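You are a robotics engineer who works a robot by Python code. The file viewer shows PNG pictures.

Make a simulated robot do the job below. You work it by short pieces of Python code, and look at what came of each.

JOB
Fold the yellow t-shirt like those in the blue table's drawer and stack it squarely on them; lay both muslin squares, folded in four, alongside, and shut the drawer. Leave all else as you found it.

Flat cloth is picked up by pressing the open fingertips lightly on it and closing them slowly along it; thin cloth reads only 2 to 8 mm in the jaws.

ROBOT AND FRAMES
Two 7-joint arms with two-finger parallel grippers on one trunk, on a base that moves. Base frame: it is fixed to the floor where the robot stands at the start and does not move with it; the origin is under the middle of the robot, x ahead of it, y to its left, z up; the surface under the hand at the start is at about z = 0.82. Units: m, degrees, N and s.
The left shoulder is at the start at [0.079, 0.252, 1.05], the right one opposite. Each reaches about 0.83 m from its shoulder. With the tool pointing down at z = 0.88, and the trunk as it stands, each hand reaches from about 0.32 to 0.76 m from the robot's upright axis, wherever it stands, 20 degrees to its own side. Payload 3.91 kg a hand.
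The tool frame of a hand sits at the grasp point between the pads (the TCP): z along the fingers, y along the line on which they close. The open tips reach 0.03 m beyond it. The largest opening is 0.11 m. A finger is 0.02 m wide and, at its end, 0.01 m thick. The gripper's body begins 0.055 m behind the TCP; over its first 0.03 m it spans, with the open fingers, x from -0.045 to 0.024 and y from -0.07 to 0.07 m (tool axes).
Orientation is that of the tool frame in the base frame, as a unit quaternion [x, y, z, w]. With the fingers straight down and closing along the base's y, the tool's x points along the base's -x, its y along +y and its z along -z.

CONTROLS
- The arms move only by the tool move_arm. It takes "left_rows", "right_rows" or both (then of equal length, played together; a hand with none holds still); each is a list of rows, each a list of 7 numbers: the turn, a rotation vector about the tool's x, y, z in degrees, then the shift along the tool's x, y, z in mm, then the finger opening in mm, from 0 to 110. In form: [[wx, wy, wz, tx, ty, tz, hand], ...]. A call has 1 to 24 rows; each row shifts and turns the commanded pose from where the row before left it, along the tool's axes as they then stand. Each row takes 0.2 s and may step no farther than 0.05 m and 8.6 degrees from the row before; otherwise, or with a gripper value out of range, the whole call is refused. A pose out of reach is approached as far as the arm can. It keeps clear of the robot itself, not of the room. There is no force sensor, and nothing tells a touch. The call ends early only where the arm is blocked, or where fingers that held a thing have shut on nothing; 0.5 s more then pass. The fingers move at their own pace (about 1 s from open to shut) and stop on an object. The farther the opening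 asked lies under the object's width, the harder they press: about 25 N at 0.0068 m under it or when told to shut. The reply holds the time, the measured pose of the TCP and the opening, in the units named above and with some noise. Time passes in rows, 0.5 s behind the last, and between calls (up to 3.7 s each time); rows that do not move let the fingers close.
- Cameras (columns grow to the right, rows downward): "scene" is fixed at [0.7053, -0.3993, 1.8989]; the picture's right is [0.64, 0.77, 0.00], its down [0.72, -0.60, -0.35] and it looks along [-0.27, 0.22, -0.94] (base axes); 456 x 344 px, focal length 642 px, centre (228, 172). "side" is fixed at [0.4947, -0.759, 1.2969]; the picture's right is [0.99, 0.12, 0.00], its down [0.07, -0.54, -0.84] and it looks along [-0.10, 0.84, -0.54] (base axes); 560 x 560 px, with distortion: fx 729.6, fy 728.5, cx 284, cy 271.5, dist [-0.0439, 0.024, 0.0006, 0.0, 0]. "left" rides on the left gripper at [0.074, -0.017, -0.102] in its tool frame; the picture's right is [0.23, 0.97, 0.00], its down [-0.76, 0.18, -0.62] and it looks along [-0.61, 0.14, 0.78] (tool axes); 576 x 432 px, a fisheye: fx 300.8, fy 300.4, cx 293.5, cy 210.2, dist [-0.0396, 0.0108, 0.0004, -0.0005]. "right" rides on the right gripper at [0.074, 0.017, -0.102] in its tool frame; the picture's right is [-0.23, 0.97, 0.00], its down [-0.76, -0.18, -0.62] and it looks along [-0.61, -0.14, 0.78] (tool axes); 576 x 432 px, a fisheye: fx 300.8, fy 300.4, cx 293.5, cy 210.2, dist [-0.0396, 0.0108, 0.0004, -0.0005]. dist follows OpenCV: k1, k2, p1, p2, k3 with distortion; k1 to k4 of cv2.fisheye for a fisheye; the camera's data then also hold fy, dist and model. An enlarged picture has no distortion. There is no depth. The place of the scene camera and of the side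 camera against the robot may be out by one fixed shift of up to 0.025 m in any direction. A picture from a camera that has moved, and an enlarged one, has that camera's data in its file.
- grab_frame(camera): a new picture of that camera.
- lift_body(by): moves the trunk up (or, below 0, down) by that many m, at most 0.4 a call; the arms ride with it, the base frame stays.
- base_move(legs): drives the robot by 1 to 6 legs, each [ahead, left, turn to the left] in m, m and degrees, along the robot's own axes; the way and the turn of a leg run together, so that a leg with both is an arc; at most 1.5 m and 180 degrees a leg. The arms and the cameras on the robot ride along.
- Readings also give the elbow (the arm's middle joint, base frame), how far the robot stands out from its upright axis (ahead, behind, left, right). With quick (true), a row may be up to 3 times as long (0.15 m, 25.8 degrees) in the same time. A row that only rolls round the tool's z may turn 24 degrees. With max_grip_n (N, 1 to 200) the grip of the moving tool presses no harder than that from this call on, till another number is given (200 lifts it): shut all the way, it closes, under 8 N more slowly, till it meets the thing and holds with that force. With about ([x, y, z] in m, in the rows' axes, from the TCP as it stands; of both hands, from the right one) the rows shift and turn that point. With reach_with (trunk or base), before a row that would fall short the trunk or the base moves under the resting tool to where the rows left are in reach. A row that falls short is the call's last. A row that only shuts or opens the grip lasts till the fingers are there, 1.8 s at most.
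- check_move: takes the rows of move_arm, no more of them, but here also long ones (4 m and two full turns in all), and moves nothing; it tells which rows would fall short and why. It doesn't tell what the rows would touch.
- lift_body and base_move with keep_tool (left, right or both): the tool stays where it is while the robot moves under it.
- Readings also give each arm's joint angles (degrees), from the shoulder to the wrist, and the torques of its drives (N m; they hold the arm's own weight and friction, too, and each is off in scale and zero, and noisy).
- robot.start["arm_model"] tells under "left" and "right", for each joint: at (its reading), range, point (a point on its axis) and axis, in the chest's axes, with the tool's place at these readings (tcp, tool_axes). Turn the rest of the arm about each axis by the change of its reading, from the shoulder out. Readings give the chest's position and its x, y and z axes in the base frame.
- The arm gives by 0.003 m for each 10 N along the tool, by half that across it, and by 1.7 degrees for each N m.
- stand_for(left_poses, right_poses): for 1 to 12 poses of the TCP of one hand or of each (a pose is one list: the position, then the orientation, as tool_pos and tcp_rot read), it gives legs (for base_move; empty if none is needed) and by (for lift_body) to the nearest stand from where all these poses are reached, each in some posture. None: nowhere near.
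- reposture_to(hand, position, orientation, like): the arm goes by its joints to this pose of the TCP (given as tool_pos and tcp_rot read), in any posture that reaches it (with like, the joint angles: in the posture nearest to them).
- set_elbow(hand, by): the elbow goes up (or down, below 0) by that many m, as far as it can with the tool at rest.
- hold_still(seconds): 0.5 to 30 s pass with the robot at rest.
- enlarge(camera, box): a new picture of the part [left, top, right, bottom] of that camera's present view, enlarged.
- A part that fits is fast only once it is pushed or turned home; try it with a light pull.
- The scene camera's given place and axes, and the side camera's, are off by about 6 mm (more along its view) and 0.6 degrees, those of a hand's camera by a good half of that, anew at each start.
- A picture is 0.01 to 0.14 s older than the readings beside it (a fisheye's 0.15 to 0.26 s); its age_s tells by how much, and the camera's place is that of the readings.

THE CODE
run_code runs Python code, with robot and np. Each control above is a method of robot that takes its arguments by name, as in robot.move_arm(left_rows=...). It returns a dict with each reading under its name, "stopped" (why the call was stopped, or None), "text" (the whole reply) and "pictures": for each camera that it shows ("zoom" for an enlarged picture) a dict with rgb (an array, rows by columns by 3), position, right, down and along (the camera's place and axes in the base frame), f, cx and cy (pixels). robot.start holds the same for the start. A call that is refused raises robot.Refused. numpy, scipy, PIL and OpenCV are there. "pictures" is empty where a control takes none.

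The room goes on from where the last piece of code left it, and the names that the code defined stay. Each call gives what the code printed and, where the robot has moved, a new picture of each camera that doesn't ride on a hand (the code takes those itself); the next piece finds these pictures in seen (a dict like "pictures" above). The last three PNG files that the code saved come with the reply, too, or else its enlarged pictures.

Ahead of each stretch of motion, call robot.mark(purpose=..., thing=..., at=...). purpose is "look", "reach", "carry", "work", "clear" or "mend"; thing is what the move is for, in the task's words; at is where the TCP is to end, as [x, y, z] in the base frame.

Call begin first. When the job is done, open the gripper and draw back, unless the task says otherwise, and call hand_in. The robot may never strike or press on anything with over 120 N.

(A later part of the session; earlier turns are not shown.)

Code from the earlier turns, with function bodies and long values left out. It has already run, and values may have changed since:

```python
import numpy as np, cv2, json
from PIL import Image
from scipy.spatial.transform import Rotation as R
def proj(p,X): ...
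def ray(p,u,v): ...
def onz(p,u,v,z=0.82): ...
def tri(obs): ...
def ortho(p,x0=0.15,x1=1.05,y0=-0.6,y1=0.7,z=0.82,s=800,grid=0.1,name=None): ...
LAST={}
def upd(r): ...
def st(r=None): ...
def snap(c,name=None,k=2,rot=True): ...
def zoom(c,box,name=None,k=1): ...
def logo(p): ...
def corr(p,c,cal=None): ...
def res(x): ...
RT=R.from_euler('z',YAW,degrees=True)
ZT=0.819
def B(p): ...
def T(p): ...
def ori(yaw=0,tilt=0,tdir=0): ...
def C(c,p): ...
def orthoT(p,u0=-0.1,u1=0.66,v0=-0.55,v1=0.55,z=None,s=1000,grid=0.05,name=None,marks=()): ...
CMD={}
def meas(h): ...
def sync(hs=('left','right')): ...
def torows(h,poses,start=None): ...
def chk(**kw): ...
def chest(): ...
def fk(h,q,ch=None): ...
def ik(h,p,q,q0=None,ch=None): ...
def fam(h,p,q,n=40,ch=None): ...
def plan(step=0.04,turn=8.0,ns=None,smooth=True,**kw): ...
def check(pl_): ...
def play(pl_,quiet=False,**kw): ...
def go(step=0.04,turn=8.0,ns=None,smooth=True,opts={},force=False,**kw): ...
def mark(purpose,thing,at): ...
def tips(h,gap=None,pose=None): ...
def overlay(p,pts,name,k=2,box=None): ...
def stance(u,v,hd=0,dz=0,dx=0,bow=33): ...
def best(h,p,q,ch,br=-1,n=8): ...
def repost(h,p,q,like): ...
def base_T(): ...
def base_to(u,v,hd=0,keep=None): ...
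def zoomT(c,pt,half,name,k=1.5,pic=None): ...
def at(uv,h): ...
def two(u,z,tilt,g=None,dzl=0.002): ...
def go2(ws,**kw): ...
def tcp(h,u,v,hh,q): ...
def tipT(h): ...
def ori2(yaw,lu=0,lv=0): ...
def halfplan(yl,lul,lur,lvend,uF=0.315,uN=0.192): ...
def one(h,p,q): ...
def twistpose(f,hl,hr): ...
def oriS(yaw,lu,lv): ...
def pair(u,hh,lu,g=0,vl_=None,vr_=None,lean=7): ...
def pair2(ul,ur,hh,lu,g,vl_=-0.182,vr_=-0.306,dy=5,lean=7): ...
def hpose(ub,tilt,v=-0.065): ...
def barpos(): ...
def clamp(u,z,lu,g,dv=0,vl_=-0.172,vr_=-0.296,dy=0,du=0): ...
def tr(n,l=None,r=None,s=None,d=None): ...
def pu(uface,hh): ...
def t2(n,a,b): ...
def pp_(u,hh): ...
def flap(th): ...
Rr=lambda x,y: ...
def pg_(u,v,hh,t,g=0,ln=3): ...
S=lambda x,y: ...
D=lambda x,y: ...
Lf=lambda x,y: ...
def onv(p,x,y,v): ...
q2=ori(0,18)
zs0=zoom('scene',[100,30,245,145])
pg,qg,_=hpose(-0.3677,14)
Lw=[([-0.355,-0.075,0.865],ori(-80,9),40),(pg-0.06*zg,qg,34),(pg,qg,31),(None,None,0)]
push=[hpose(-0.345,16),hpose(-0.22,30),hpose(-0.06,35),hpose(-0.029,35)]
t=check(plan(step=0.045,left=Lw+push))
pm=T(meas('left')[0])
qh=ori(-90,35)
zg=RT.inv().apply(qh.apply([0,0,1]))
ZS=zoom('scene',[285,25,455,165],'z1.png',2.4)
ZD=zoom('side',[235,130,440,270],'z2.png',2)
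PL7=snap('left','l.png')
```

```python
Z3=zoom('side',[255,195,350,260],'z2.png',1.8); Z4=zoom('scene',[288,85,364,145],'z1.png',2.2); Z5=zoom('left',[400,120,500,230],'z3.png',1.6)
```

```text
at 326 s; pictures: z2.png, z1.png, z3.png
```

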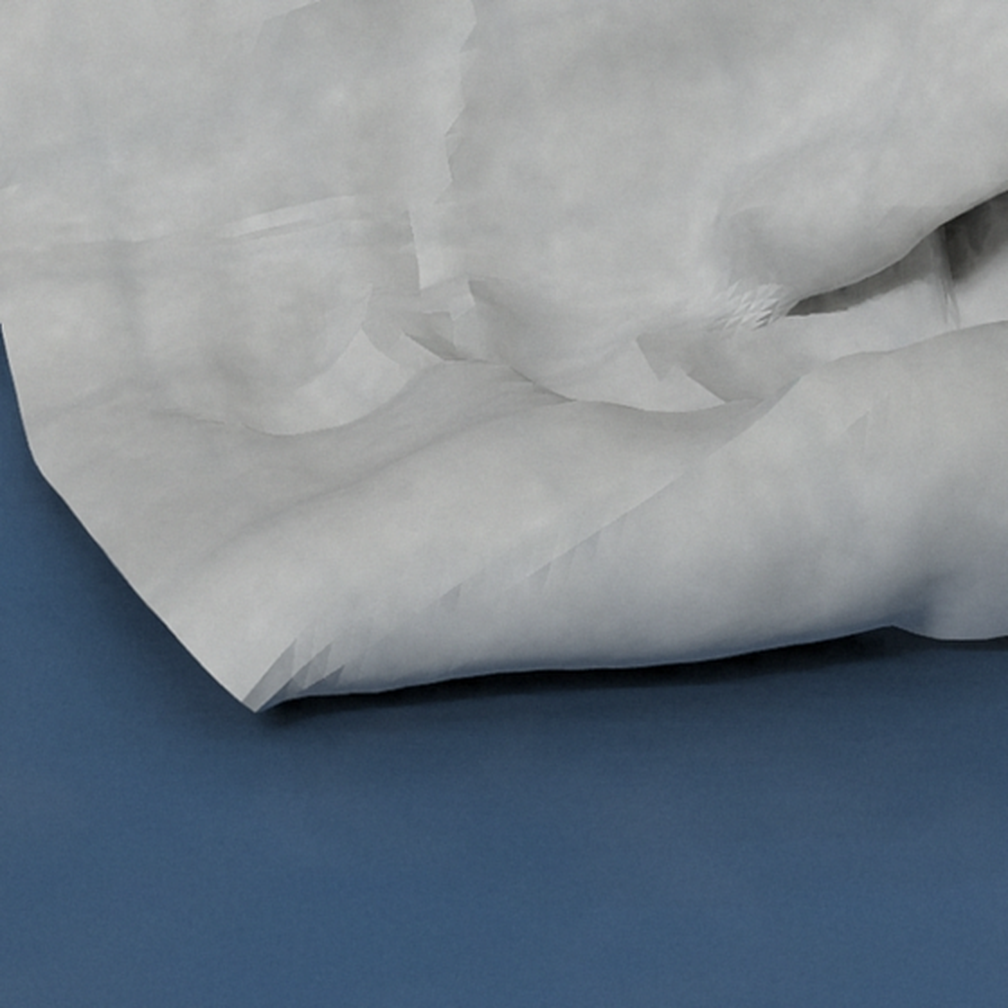

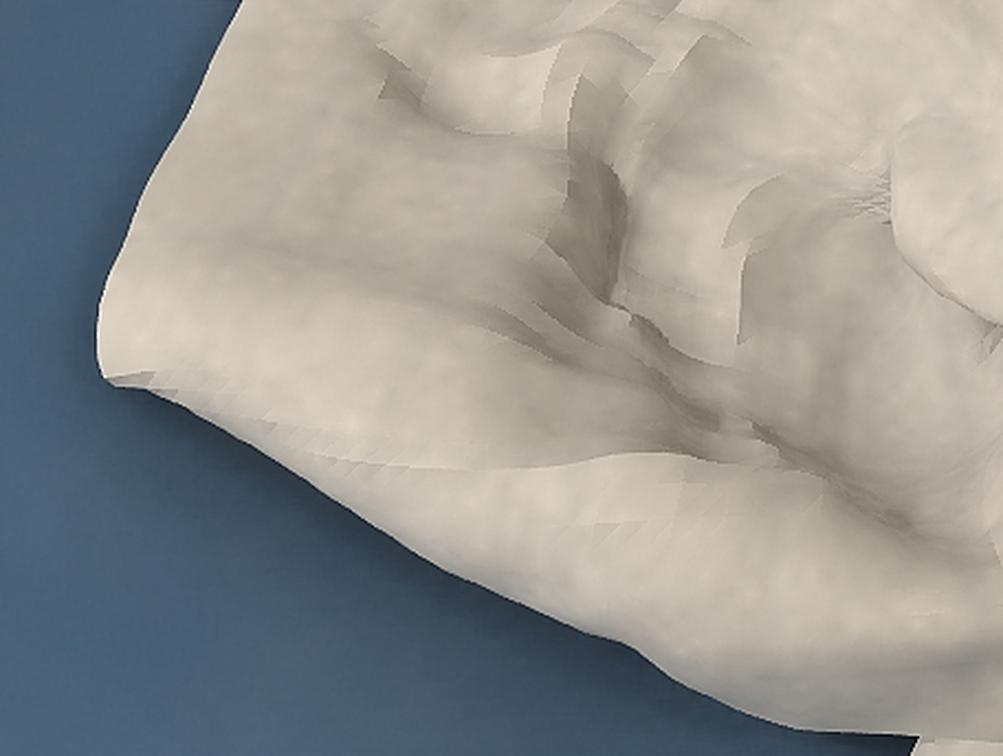

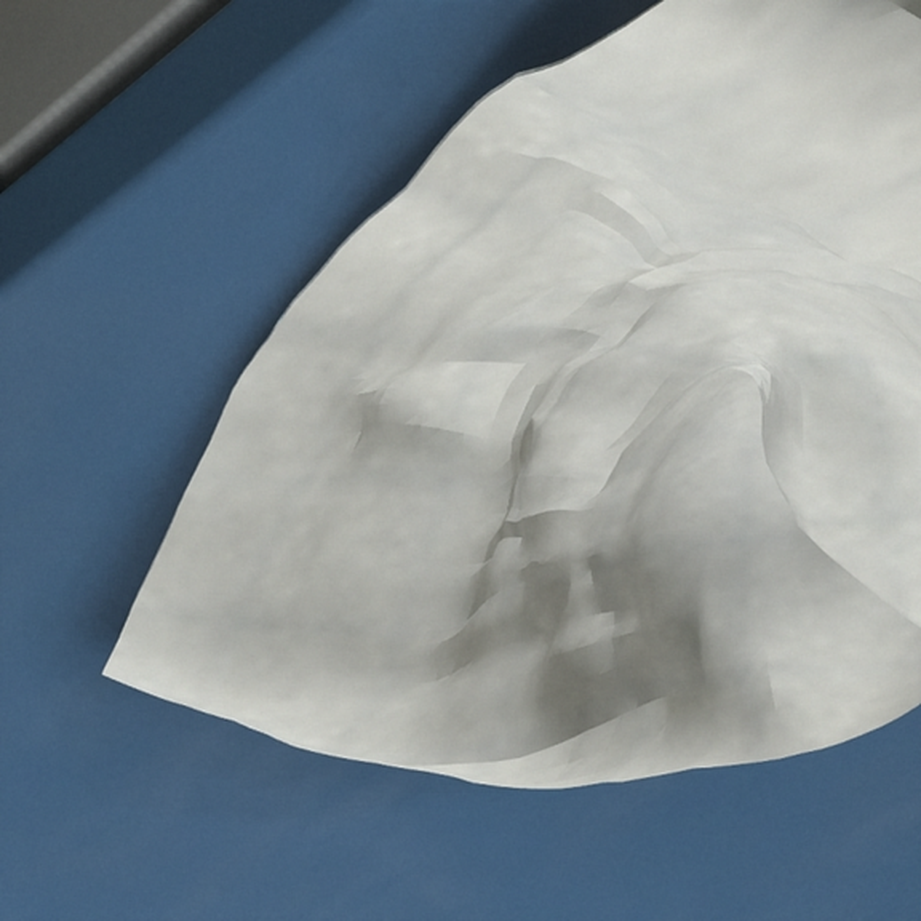

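```python
zs=C('scene',ZS); zd=C('side',ZD); pl7=C('left',PL7)
S=lambda x,y:(zs,x/2.4,y/2.4); D=lambda x,y:(zd,x/2,y/2); Lf=lambda x,y:(pl7,x/2,y/2)
for k,o in {'wc1':[S(146,531),D(239,818),Lf(831,401)],'wc2':[S(790,60),D(394,318),Lf(1113,114)],'wc3':[S(647,791),D(934,749)],
            'edge a':[S(335,128),D(75,463)],'edge b':[S(398,101),D(105,432)],'ridge':[S(715,550),D(815,420)]}.items():
    x=tri(o); print(k,np.round(T(x[0])-[0,0,ZT],4),np.round(x[1],4))
orthoT(zs,-0.03,0.32,-0.06,0.30,s=2400,z=ZT+0.003,grid=0.02,name='o1.png')
```

```text
wc1 [ 0.0925 -0.0159  0.0066] [0.0004 0.0015 0.0018]
wc2 [0.0531 0.258  0.0129] [0.0007 0.0009 0.0004]
wc3 [ 0.2425  0.0744 -0.0003] [0.0003 0.0003]
edge a [0.008  0.1055 0.0296] [0.0001 0.0001]
edge b [0.0082 0.1299 0.0273] [0.0005 0.0005]
ridge [0.2025 0.1075 0.0676] [0.0011 0.0011]
at 326 s; pictures: o1.png
```

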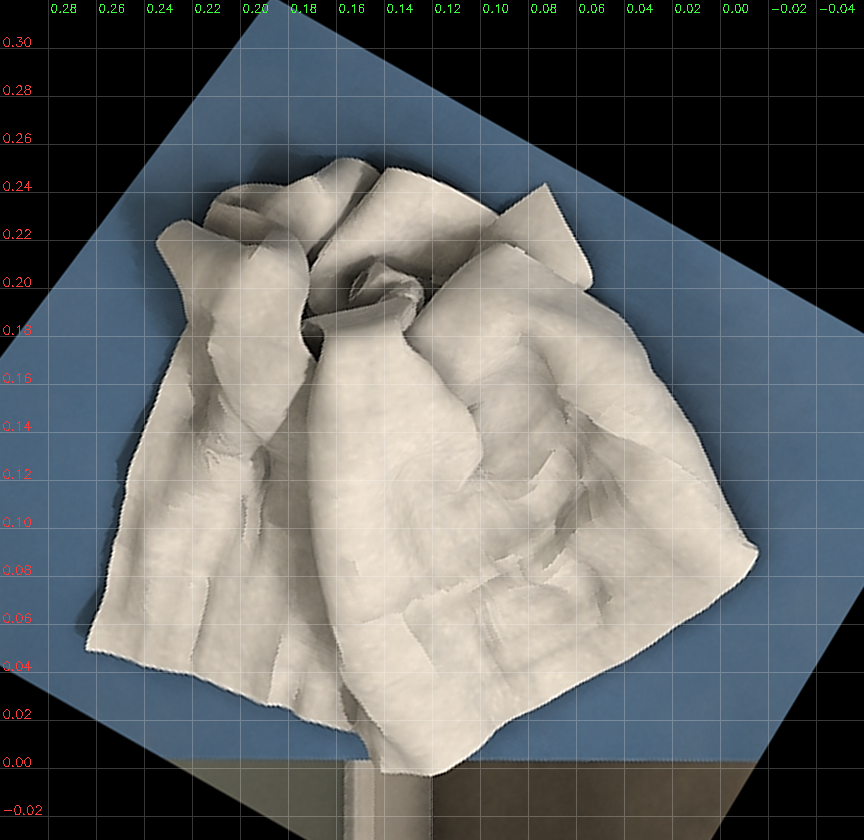

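```python
def dirv(a): return np.array([np.cos(np.radians(a)),np.sin(np.radians(a))])
def epinch(h,E,nang,yaw,s,hh,g,tilt=3):
    """E: edge point, nang: direction into the cloth; s: offset of tip centre along it"""
    q=ori(yaw,tilt,nang); p=np.array(E)+s*dirv(nang); return (tcp(h,p[0],p[1],hh,q),q,g)
ER=np.array([0.0925,-0.016])+0.012*np.array([-0.64,0.77]); EL=np.array([0.052,0.260])+0.012*np.array([-0.33,-0.94])
gR=epinch('right',ER,40,130,0.004,0,34); gL=epinch('left',EL,-19,-109,0.004,0,34)
for b in[(-0.36,-0.07,0),(-0.38,-0.09,0),(-0.38,-0.10,10),(-0.36,-0.13,12)]:
    ch=stance(*b,dz=0.10,dx=-0.02,bow=25.5)
    for h,g,s in(('left',gL,[125,37,-102,106,85,-77,-20]),('right',gR,[112,20,-102,95,86,-77,-40])):
        x,e=ik(h,B(g[0]),g[1],s,ch); print(b,h,round(e,2),x.round(0),T(fk(h,x,ch)[2][3]).round(2))
print({k:v for k,v in LAST.items() if 'stand' in k or 'out' in k})
```

```text
(-0.36, -0.07, 0) left 0.0 [ 118.   66. -113.  121.   78.  -69.  -52.] [-0.14  0.48  1.15]
(-0.36, -0.07, 0) right 0.0 [ 110.    3. -102.   88.   82.  -75.  -43.] [ 0.03 -0.31  1.11]
(-0.38, -0.09, 0) left 0.0 [ 118.   67. -112.  116.   80.  -69.  -58.] [-0.17  0.46  1.15]
(-0.38, -0.09, 0) right 0.0 [ 109.   -2. -102.   79.   84.  -75.  -48.] [ 0.01 -0.3   1.11]
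(-0.38, -0.1, 10) left 0.0 [ 116.   52. -110.  106.   83.  -69.  -63.] [-0.18  0.44  1.15]
(-0.38, -0.1, 10) right 0.0 [ 110.   10. -102.   89.   82.  -75.  -39.] [ 0.05 -0.31  1.11]
(-0.36, -0.13, 12) left 0.0 [ 117.   54. -110.  107.   84.  -69.  -67.] [-0.2   0.42  1.15]
(-0.36, -0.13, 12) right 0.0 [ 110.    8. -102.   90.   82.  -75.  -34.] [ 0.08 -0.31  1.11]
{'stands out': [0.57, 0.28, 0.5, 0.52], "left joints allow a turn about the tool's z of": [180.0, -160.0], "right joints allow a turn about the tool's z of": [150.0, -190.0]}
at 326 s; pictures: none, as the robot has not moved
```

```python
sd=C('side',seen['side']); sc=C('scene',seen['scene'])
print('scene floor line',[T(onz(zs,x/2.4,y/2.4,0.0)).round(3) for x,y in((255,0),(343,122))])
print('scene wall line z=.08',[T(onz(zs,x/2.4,y/2.4,0.08)).round(3) for x,y in((377,0),(440,92))])
print('side floor line',[T(onz(sd,x,y,0.0)).round(3) for x,y in((0,351),(105,374))])
print('side wall line z=.08',[T(onz(sd,x,y,0.08)).round(3) for x,y in((0,322),(125,348))])
print(T(LAST['left_elbow']),base_T(),LAST['stands out'])
```

```text
scene floor line [array([-0.468,  0.507,  0.   ]), array([-0.372,  0.507,  0.   ])]
scene wall line z=.08 [array([-0.394,  0.53 ,  0.08 ]), array([-0.326,  0.527,  0.08 ])]
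side floor line [array([-0.914,  0.513,  0.   ]), array([-0.578,  0.514,  0.   ])]
side wall line z=.08 [array([-0.916,  0.544,  0.08 ]), array([-0.523,  0.545,  0.08 ])]
[-0.33376453  0.24953921  1.1962    ] [-0.67290081 -0.18315512 -0.1       ] [0.57, 0.28, 0.5, 0.52]
at 326 s; pictures: none, as the robot has not moved
```

```python
mark('reach','white muslin square: two corners',gL[0])
base_to(-0.365,-0.145,15)
hL=epinch('left',EL,-19,-109,0.004,0.045,34); hR=epinch('right',ER,40,130,0.004,0.04,34)
go(step=0.04,turn=14,force=False,left=[hL],right=[hR]) if False else None
pl_=plan(step=0.04,turn=8,left=[hL],right=[hR]); print(check(pl_))
x=LAST['left_joint angles']
for p,q,g in pl_['left'][::3]+[pl_['left'][-1]]:
    x,e=ik('left',p,q,x); print(round(e,2),T(fk('left',x)[2][3]).round(3))
```

```text
base [-0.371 -0.141 15.5  ] None t 328.0 [array([0.091, 0.153, 0.969]), array([ 0.171, -0.178,  0.969])]
every row is in reach
0.0 [-0.168  0.37   1.191]
0.0 [-0.189  0.388  1.179]
0.0 [-0.207  0.401  1.168]
0.0 [-0.216  0.406  1.162]
at 328 s; pictures: scene, side
```

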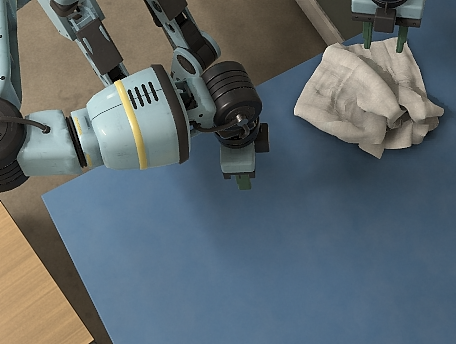

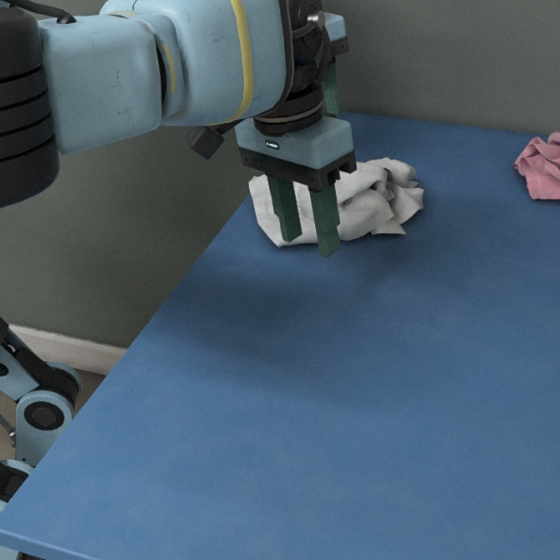

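```python
hL=epinch('left',EL,-19,-109,0.004,0.03,34); hR=epinch('right',ER,40,130,0.004,0.025,34)
mL=epinch('left',EL,-19,-100,0.004,0.075,36); mR=epinch('right',ER+[0.01,-0.03],40,112,0.004,0.07,36)
go(step=0.04,left=[mL,hL],right=[mR,hR])
def handview(h,c,r=0.07,z=0.003,name=None,marks=()):
    p=C(h,snap(h)); return orthoT(p,c[0]-r,c[0]+r,c[1]-r,c[1]+r,s=350/r,z=ZT+z,grid=0.02,name=name,marks=marks)
def fmarks(E,n,g=0.034,s=0.004):
    d=dirv(n); t=dirv(n+90); c=np.array(E)+s*d
    return [c+a*d+b*t for a in(-g/2,g/2) for b in(-0.01,0.01)]
a=handview('left',EL,z=0.008,marks=fmarks(EL,-19)); b=handview('right',ER,z=0.005,marks=fmarks(ER,40))
Image.fromarray(np.hstack([a,b])).save('o1.png')
z1=zoom('left',[200,70,400,240]); z2=zoom('right',[200,70,400,240]); Image.fromarray(np.hstack([z1['rgb'],z2['rgb']])).save('z1.png')
print(LAST['stands out'])
```

```text
left at [0.0498 0.2483 0.8855] err mm [-0.5  0.4  0.7] deg 0.2 gap 0.0353 q [118.0, 49.0, -107.0, 102.0, 88.0, -72.0, -72.0] elb [-0.21  0.41  1.16]
right at [ 0.086  -0.0057  0.8766] err mm [-0.7 -0.5 -0.1] deg 0.4 gap 0.0346 q [112.0, 11.0, -101.0, 91.0, 84.0, -77.0, -34.0] elb [ 0.08 -0.31  1.13]
[0.57, 0.28, 0.56, 0.35]
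at 331 s; pictures: scene, side, o1.png, z1.png
```

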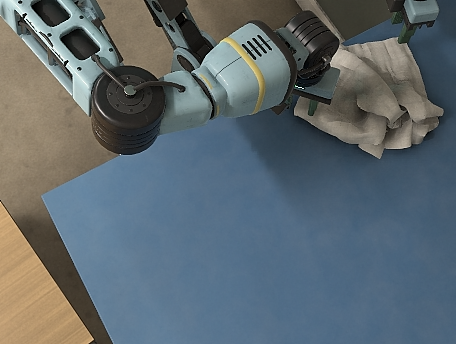

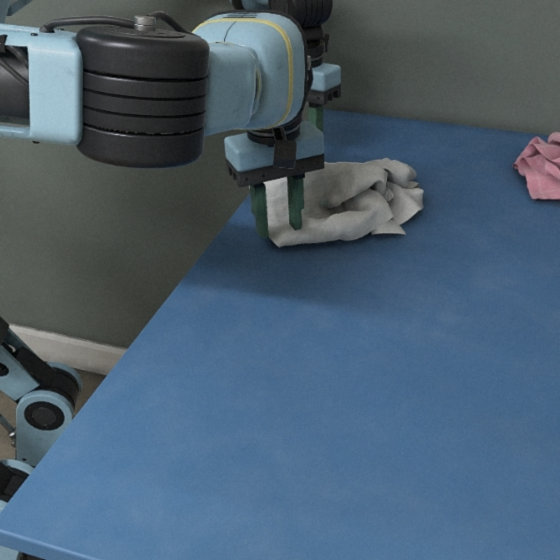

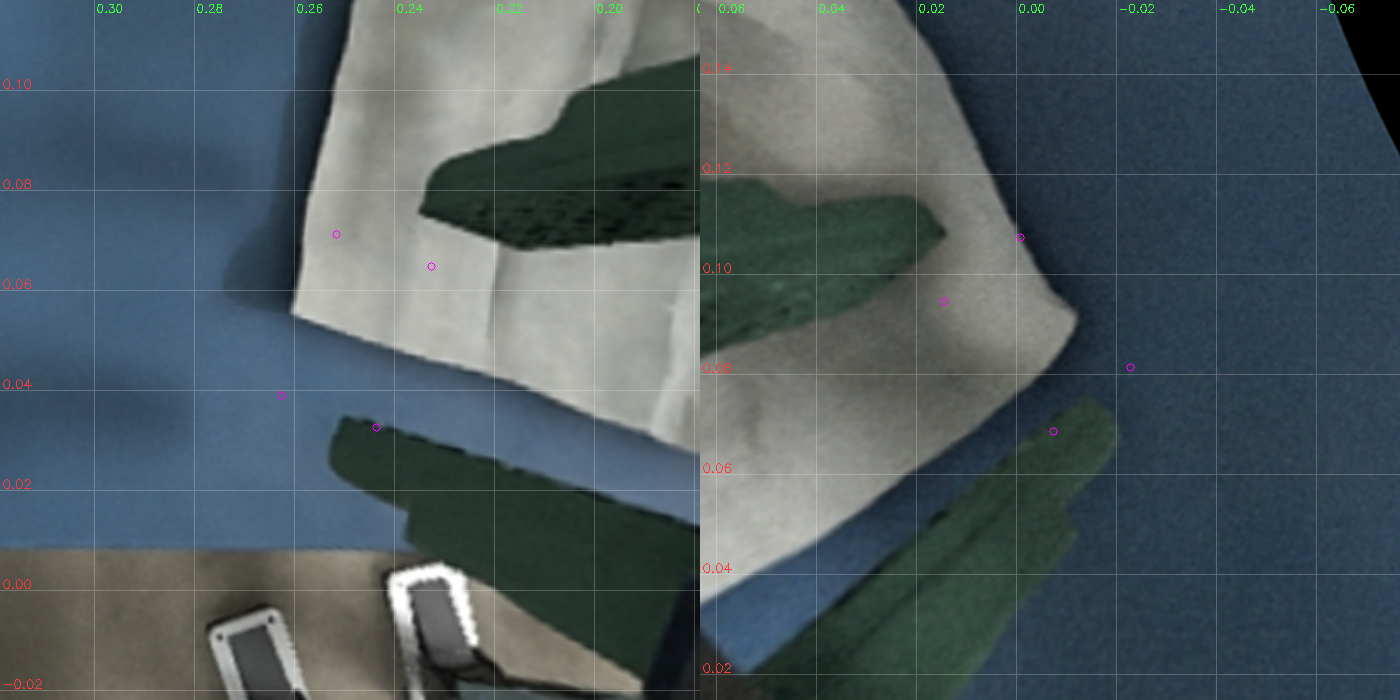

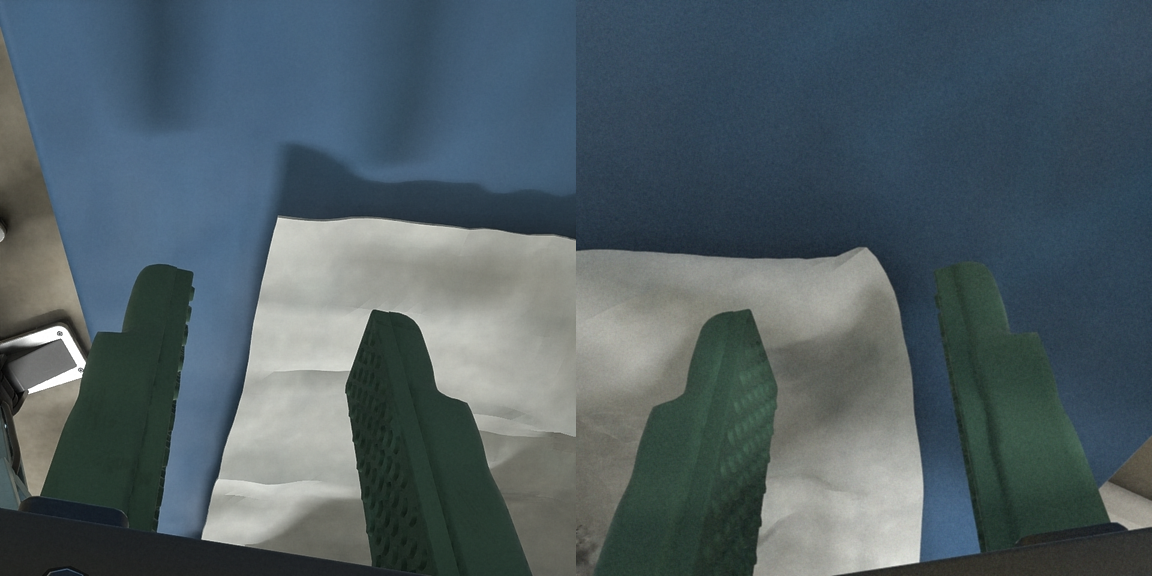

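```python
ER=ER+0.004*np.array([-0.64,0.77]); EL=EL+0.002*dirv(-19)
go(step=0.013,left=[epinch('left',EL,-19,-109,0.004,-0.001,36)],right=[epinch('right',ER,40,130,0.002,-0.001,38)])
z1=zoom('left',[200,70,400,240]); z2=zoom('right',[200,70,400,240]); Image.fromarray(np.hstack([z1['rgb'],z2['rgb']])).save('z1.png')
print(tipT('left'),tipT('right'))
```

```text
left at [0.0517 0.2469 0.855 ] err mm [-0.5 -0.4  1.2] deg 0.1 gap 0.0353 q [114.0, 48.0, -108.0, 100.0, 85.0, -70.0, -72.0] elb [-0.21  0.4   1.14]
right at [ 0.0825 -0.004   0.8539] err mm [-0.1 -0.5  3.2] deg 0.4 gap 0.0378 q [110.0, 10.0, -103.0, 90.0, 82.0, -75.0, -33.0] elb [ 0.08 -0.31  1.12]
[5.31535797e-02 2.46362946e-01 2.39190464e-04] [ 0.08377648 -0.00307069  0.00223998]
at 332 s; pictures: scene, side, z1.png
```

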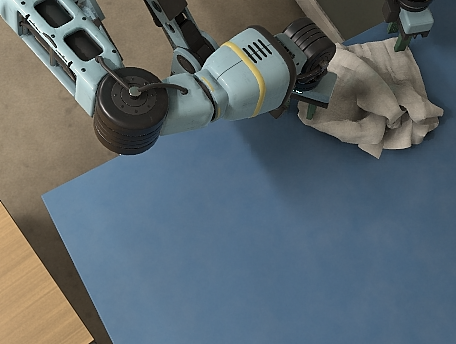

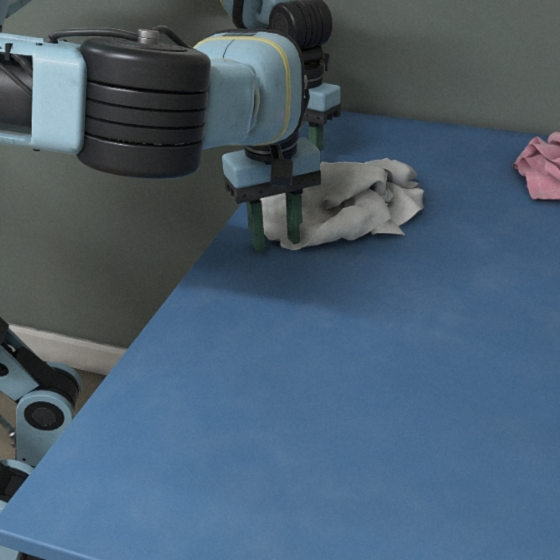

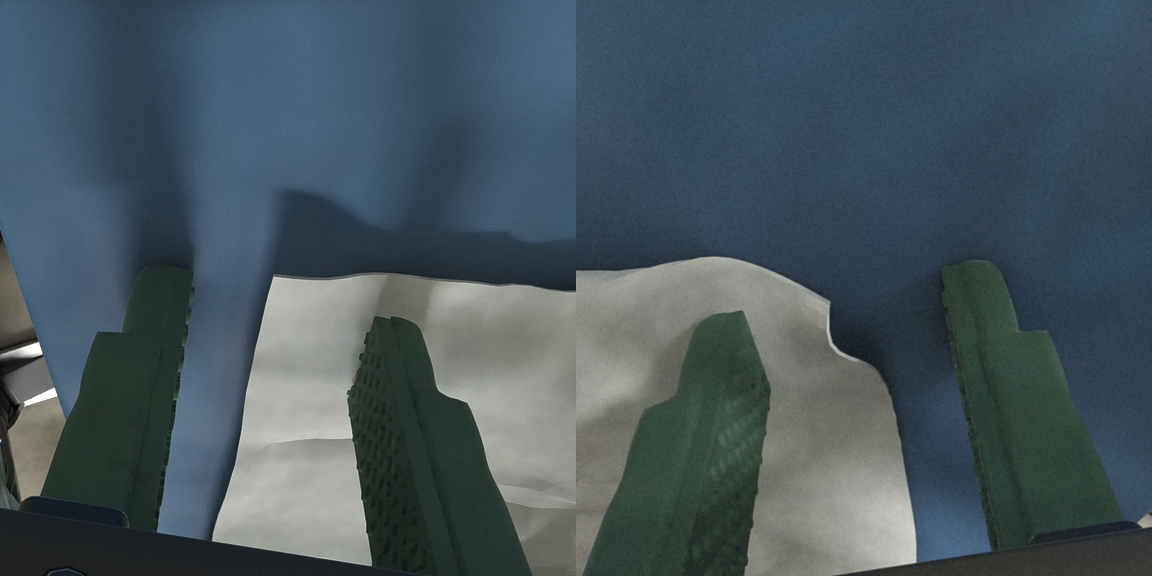

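```python
Z3=zoom('side',[245,205,335,265],'z2.png',1.8); Z4=zoom('right',[215,110,335,200],'z1.png',1.5)
```

```text
at 332 s; pictures: z2.png, z1.png
```

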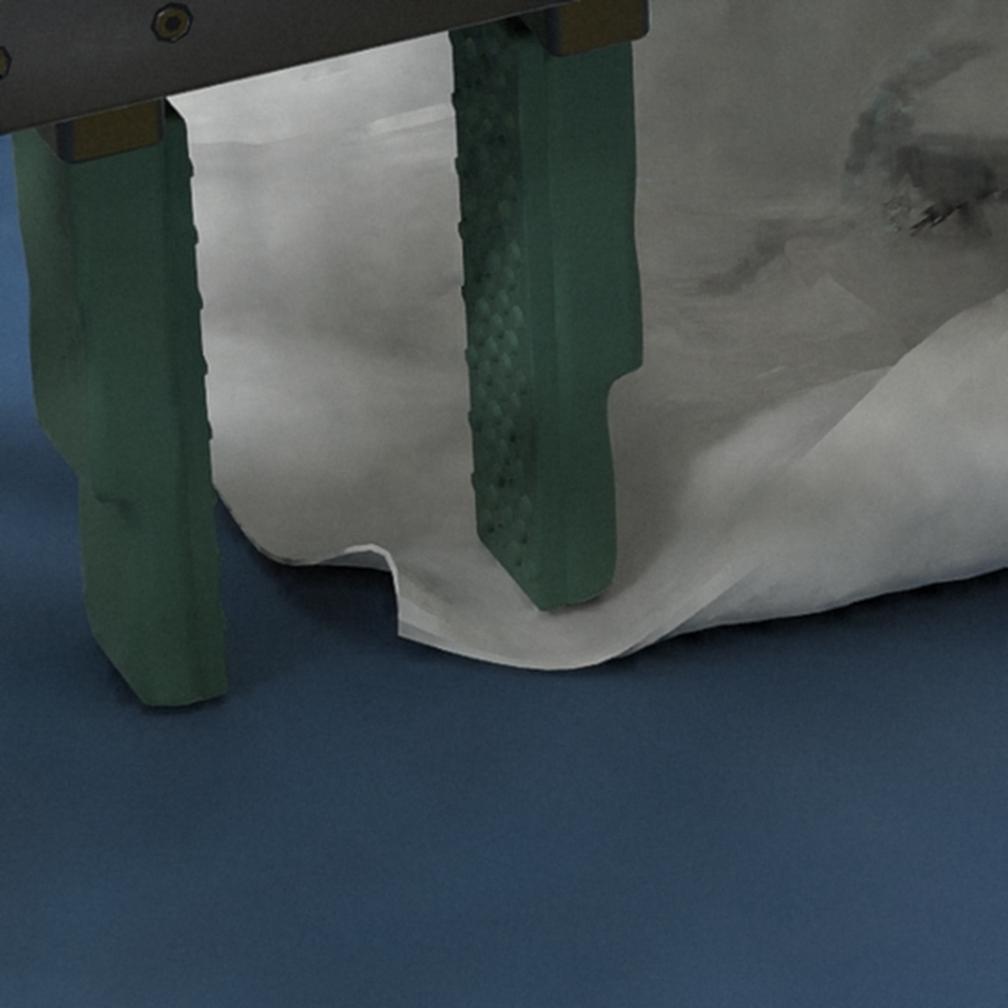

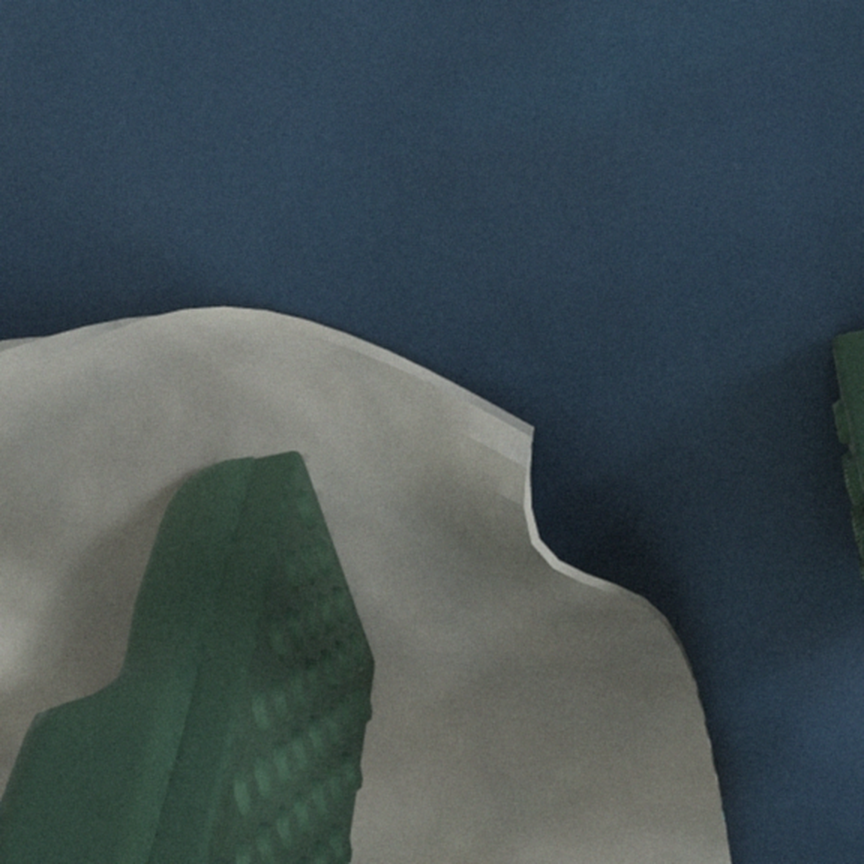

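```python
mark('work','white muslin square: pinch the corners',epinch('left',EL,-19,-109,0.021,0,0)[0])
go(step=0.006,ns=[7,1],smooth=False,left=[epinch('left',EL,-19,-109,0.0205,-0.0015,0),(None,None,0)],right=[epinch('right',ER,40,130,0.0195,0.0,0),(None,None,0)])
z1=zoom('left',[200,70,400,240]); z2=zoom('right',[200,70,400,240]); Image.fromarray(np.hstack([z1['rgb'],z2['rgb']])).save('z1.png')
```

```text
left at [0.0675 0.2419 0.8555] err mm [-0.3 -0.   2.2] deg 0.2 gap 0.0022 q [114.0, 45.0, -107.0, 96.0, 86.0, -70.0, -73.0] elb [-0.19  0.39  1.14]
right at [0.095  0.0077 0.8539] err mm [-0.9 -0.2  2.2] deg 0.3 gap 0.0054 q [110.0, 8.0, -102.0, 85.0, 83.0, -76.0, -36.0] elb [ 0.08 -0.3   1.11]
at 333 s; pictures: scene, side, z1.png
```

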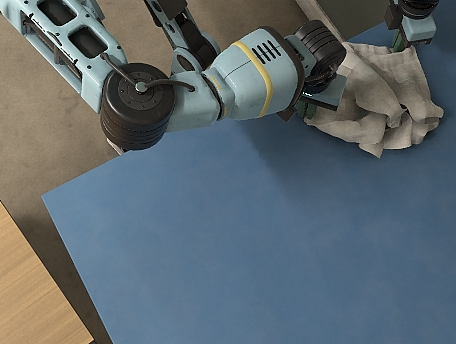

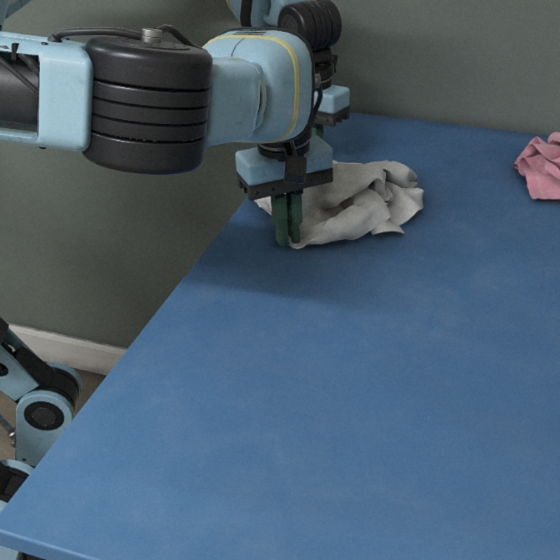

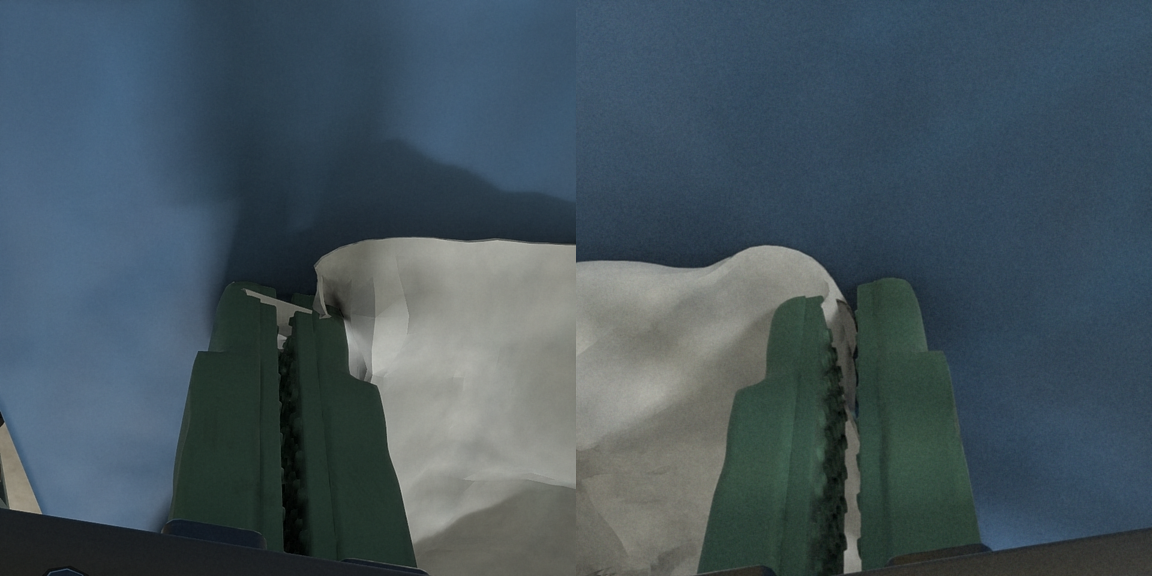

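```python
z1=zoom('left',[255,125,345,200],'z1.png',1.4); z2=zoom('right',[250,125,340,200],'z2.png',1.4); Z3=zoom('side',[250,205,330,260],'z3.png',1.4)
```

```text
at 333 s; pictures: z1.png, z2.png, z3.png
```

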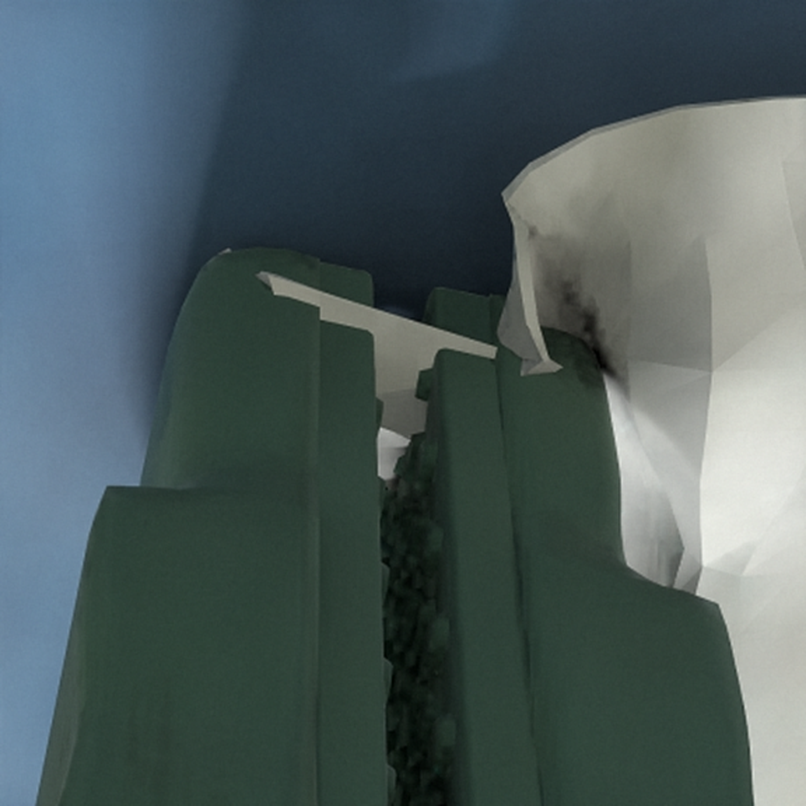

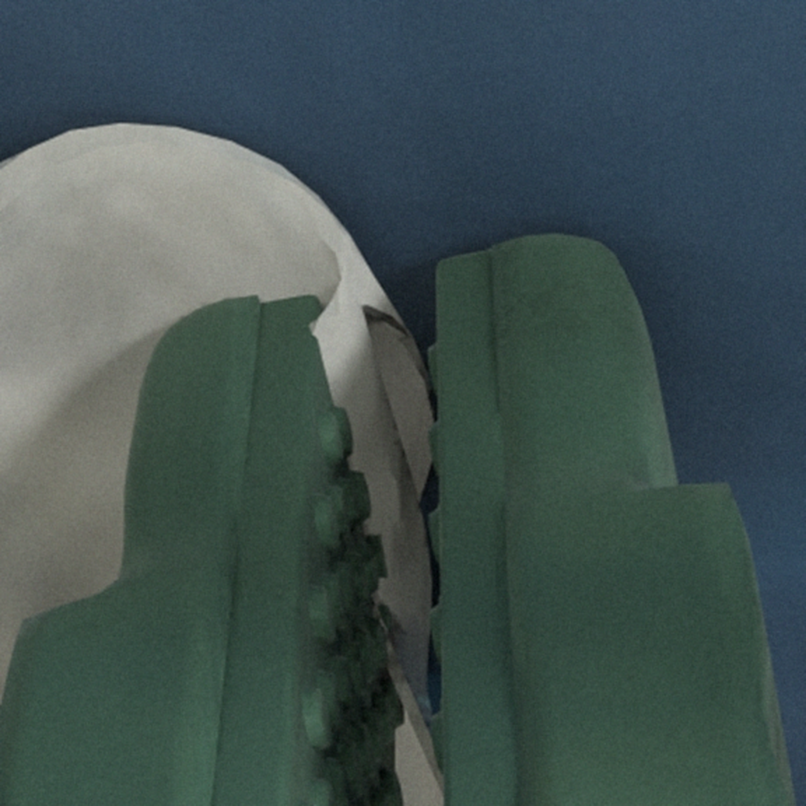

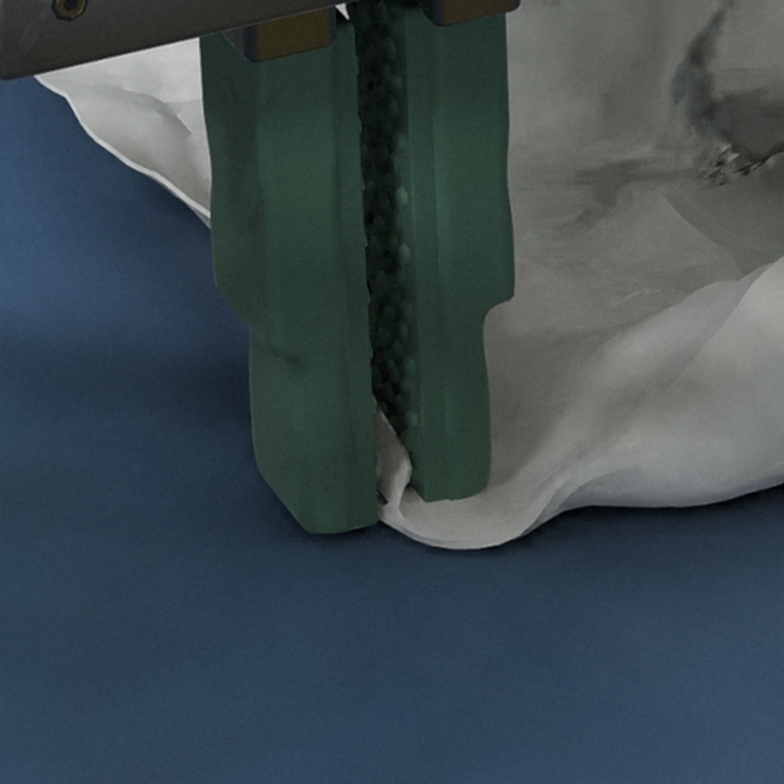

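```python
def hold(uc,vc,d,hh,t,g=0,yl=0,yr=0,ang=0,lean=0):
    """two hands d apart about (uc,vc), line of hands turned by ang; tilt t forward"""
    Rz=RT*R.from_euler('z',ang,degrees=True)*RT.inv(); e=dirv(90+ang)*d/2
    a=Rz*oriS(-90+yl,t,-lean); b=Rz*oriS(90+yr,t,lean)
    return dict(left=(tcp('left',uc+e[0],vc+e[1],hh,a),a,g),right=(tcp('right',uc-e[0],vc-e[1],hh,b),b,g))
mark('carry','white muslin square: lift and spread it',hold(0.1,0.05,0.29,0.3,20)['left'][0])
go2([hold(0.080,0.120,0.245,0.035,3,yl=-20,yr=25,ang=6),hold(0.075,0.10,0.265,0.11,8,yl=-8,yr=8,ang=6)],step=[0.018,0.03])
PL7=snap('left','l.png'); PR7=snap('right','r.png'); z=zoom('scene',[250,0,456,170],'z1.png',2)
```

```text
left at [0.0565 0.2311 0.9647] err mm [-0.5 -0.3  0.2] deg 0.4 gap 0.0022 q [126.0, 50.0, -103.0, 108.0, 88.0, -78.0, -50.0] elb [-0.22  0.41  1.19]
right at [ 0.0844 -0.0327  0.9609] err mm [-0.3 -0.5 -0.5] deg 0.5 gap 0.0018 q [121.0, 16.0, -97.0, 101.0, 86.0, -85.0, -3.0] elb [ 0.08 -0.34  1.18]
at 336 s; pictures: scene, side, l.png, r.png, z1.png
```

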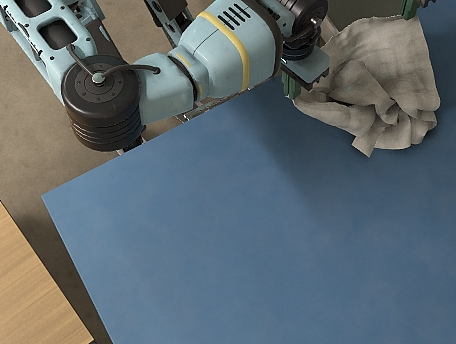

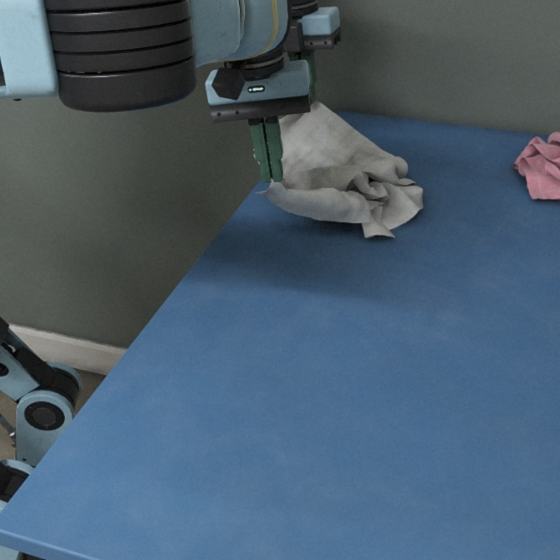

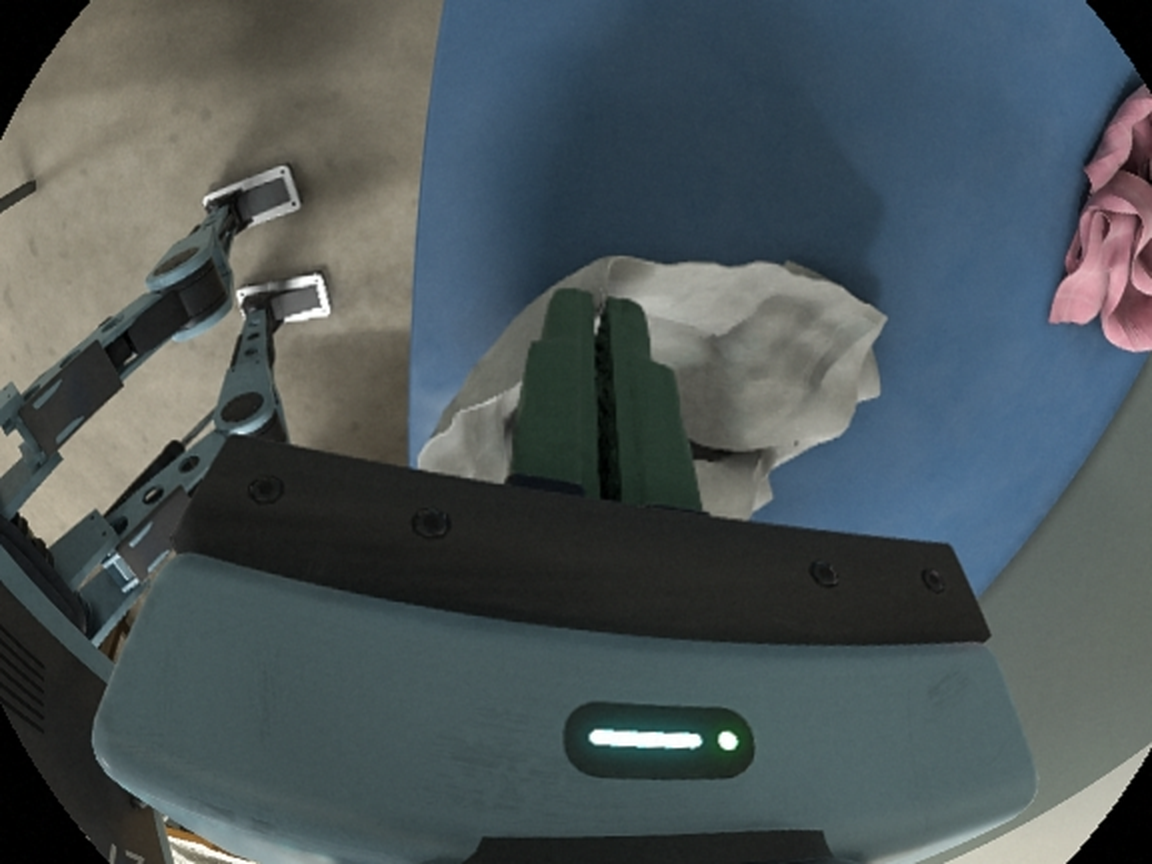

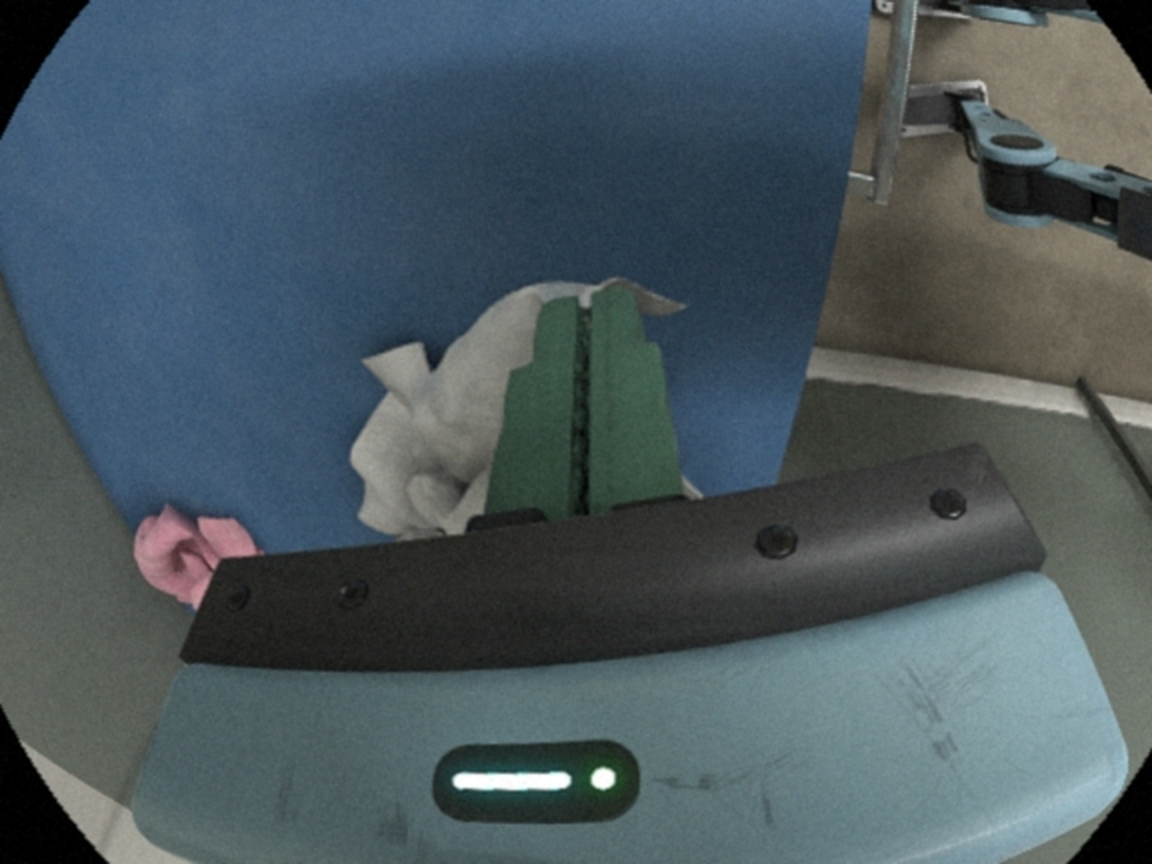

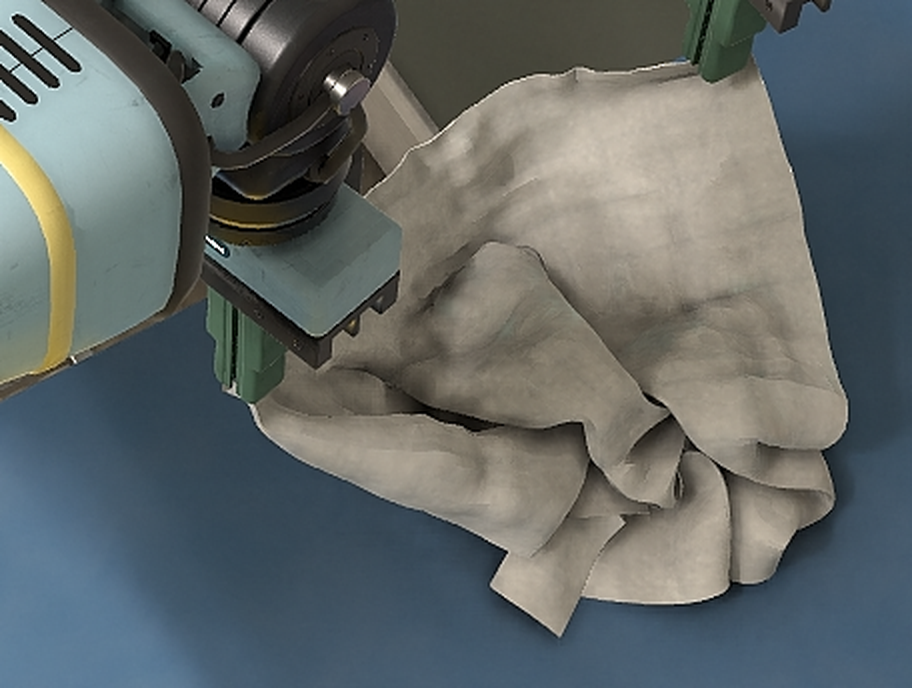

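```python
ws=[hold(0.075,0.055,0.28,0.23,14,ang=11),hold(0.075,-0.015,0.285,0.385,22,ang=15.5)]
pl_=plan(step=0.035,left=[w['left'] for w in ws],right=[w['right'] for w in ws]); t=check(pl_); print(t)
if 'every' in t:
    play(pl_)
    base_to(-0.37,-0.13,0); CMD['left'][2]=0; CMD['right'][2]=0
    PL7=snap('left','l.png'); PR7=snap('right','r.png'); print(tipT('left'),tipT('right'),LAST['left_finger_gap'],LAST['right_finger_gap'])
```

```text
every row is in reach
left at [0.0265 0.1198 1.2375] err mm [ 0.4  0.5 -0.1] deg 0.1 gap 0.0022 q [153.0, 36.0, -88.0, 107.0, 105.0, -97.0, -18.0] elb [-0.21  0.34  1.33]
right at [ 0.102  -0.1548  1.2346] err mm [-0.2  0.5  0.1] deg 0.1 gap 0.0018 q [146.0, 35.0, -80.0, 107.0, 101.0, -102.0, -16.0] elb [ 0.03 -0.46  1.31]
base [-0.379 -0.129 -0.3  ] None t 340.1 [array([0.082, 0.015, 1.238]), array([ 0.081, -0.27 ,  1.235])]
[0.09275022 0.01489269 0.38507465] [ 0.09243283 -0.26975274  0.38510628] 0.0022 0.0018
at 341 s; pictures: scene, side, l.png, r.png
```

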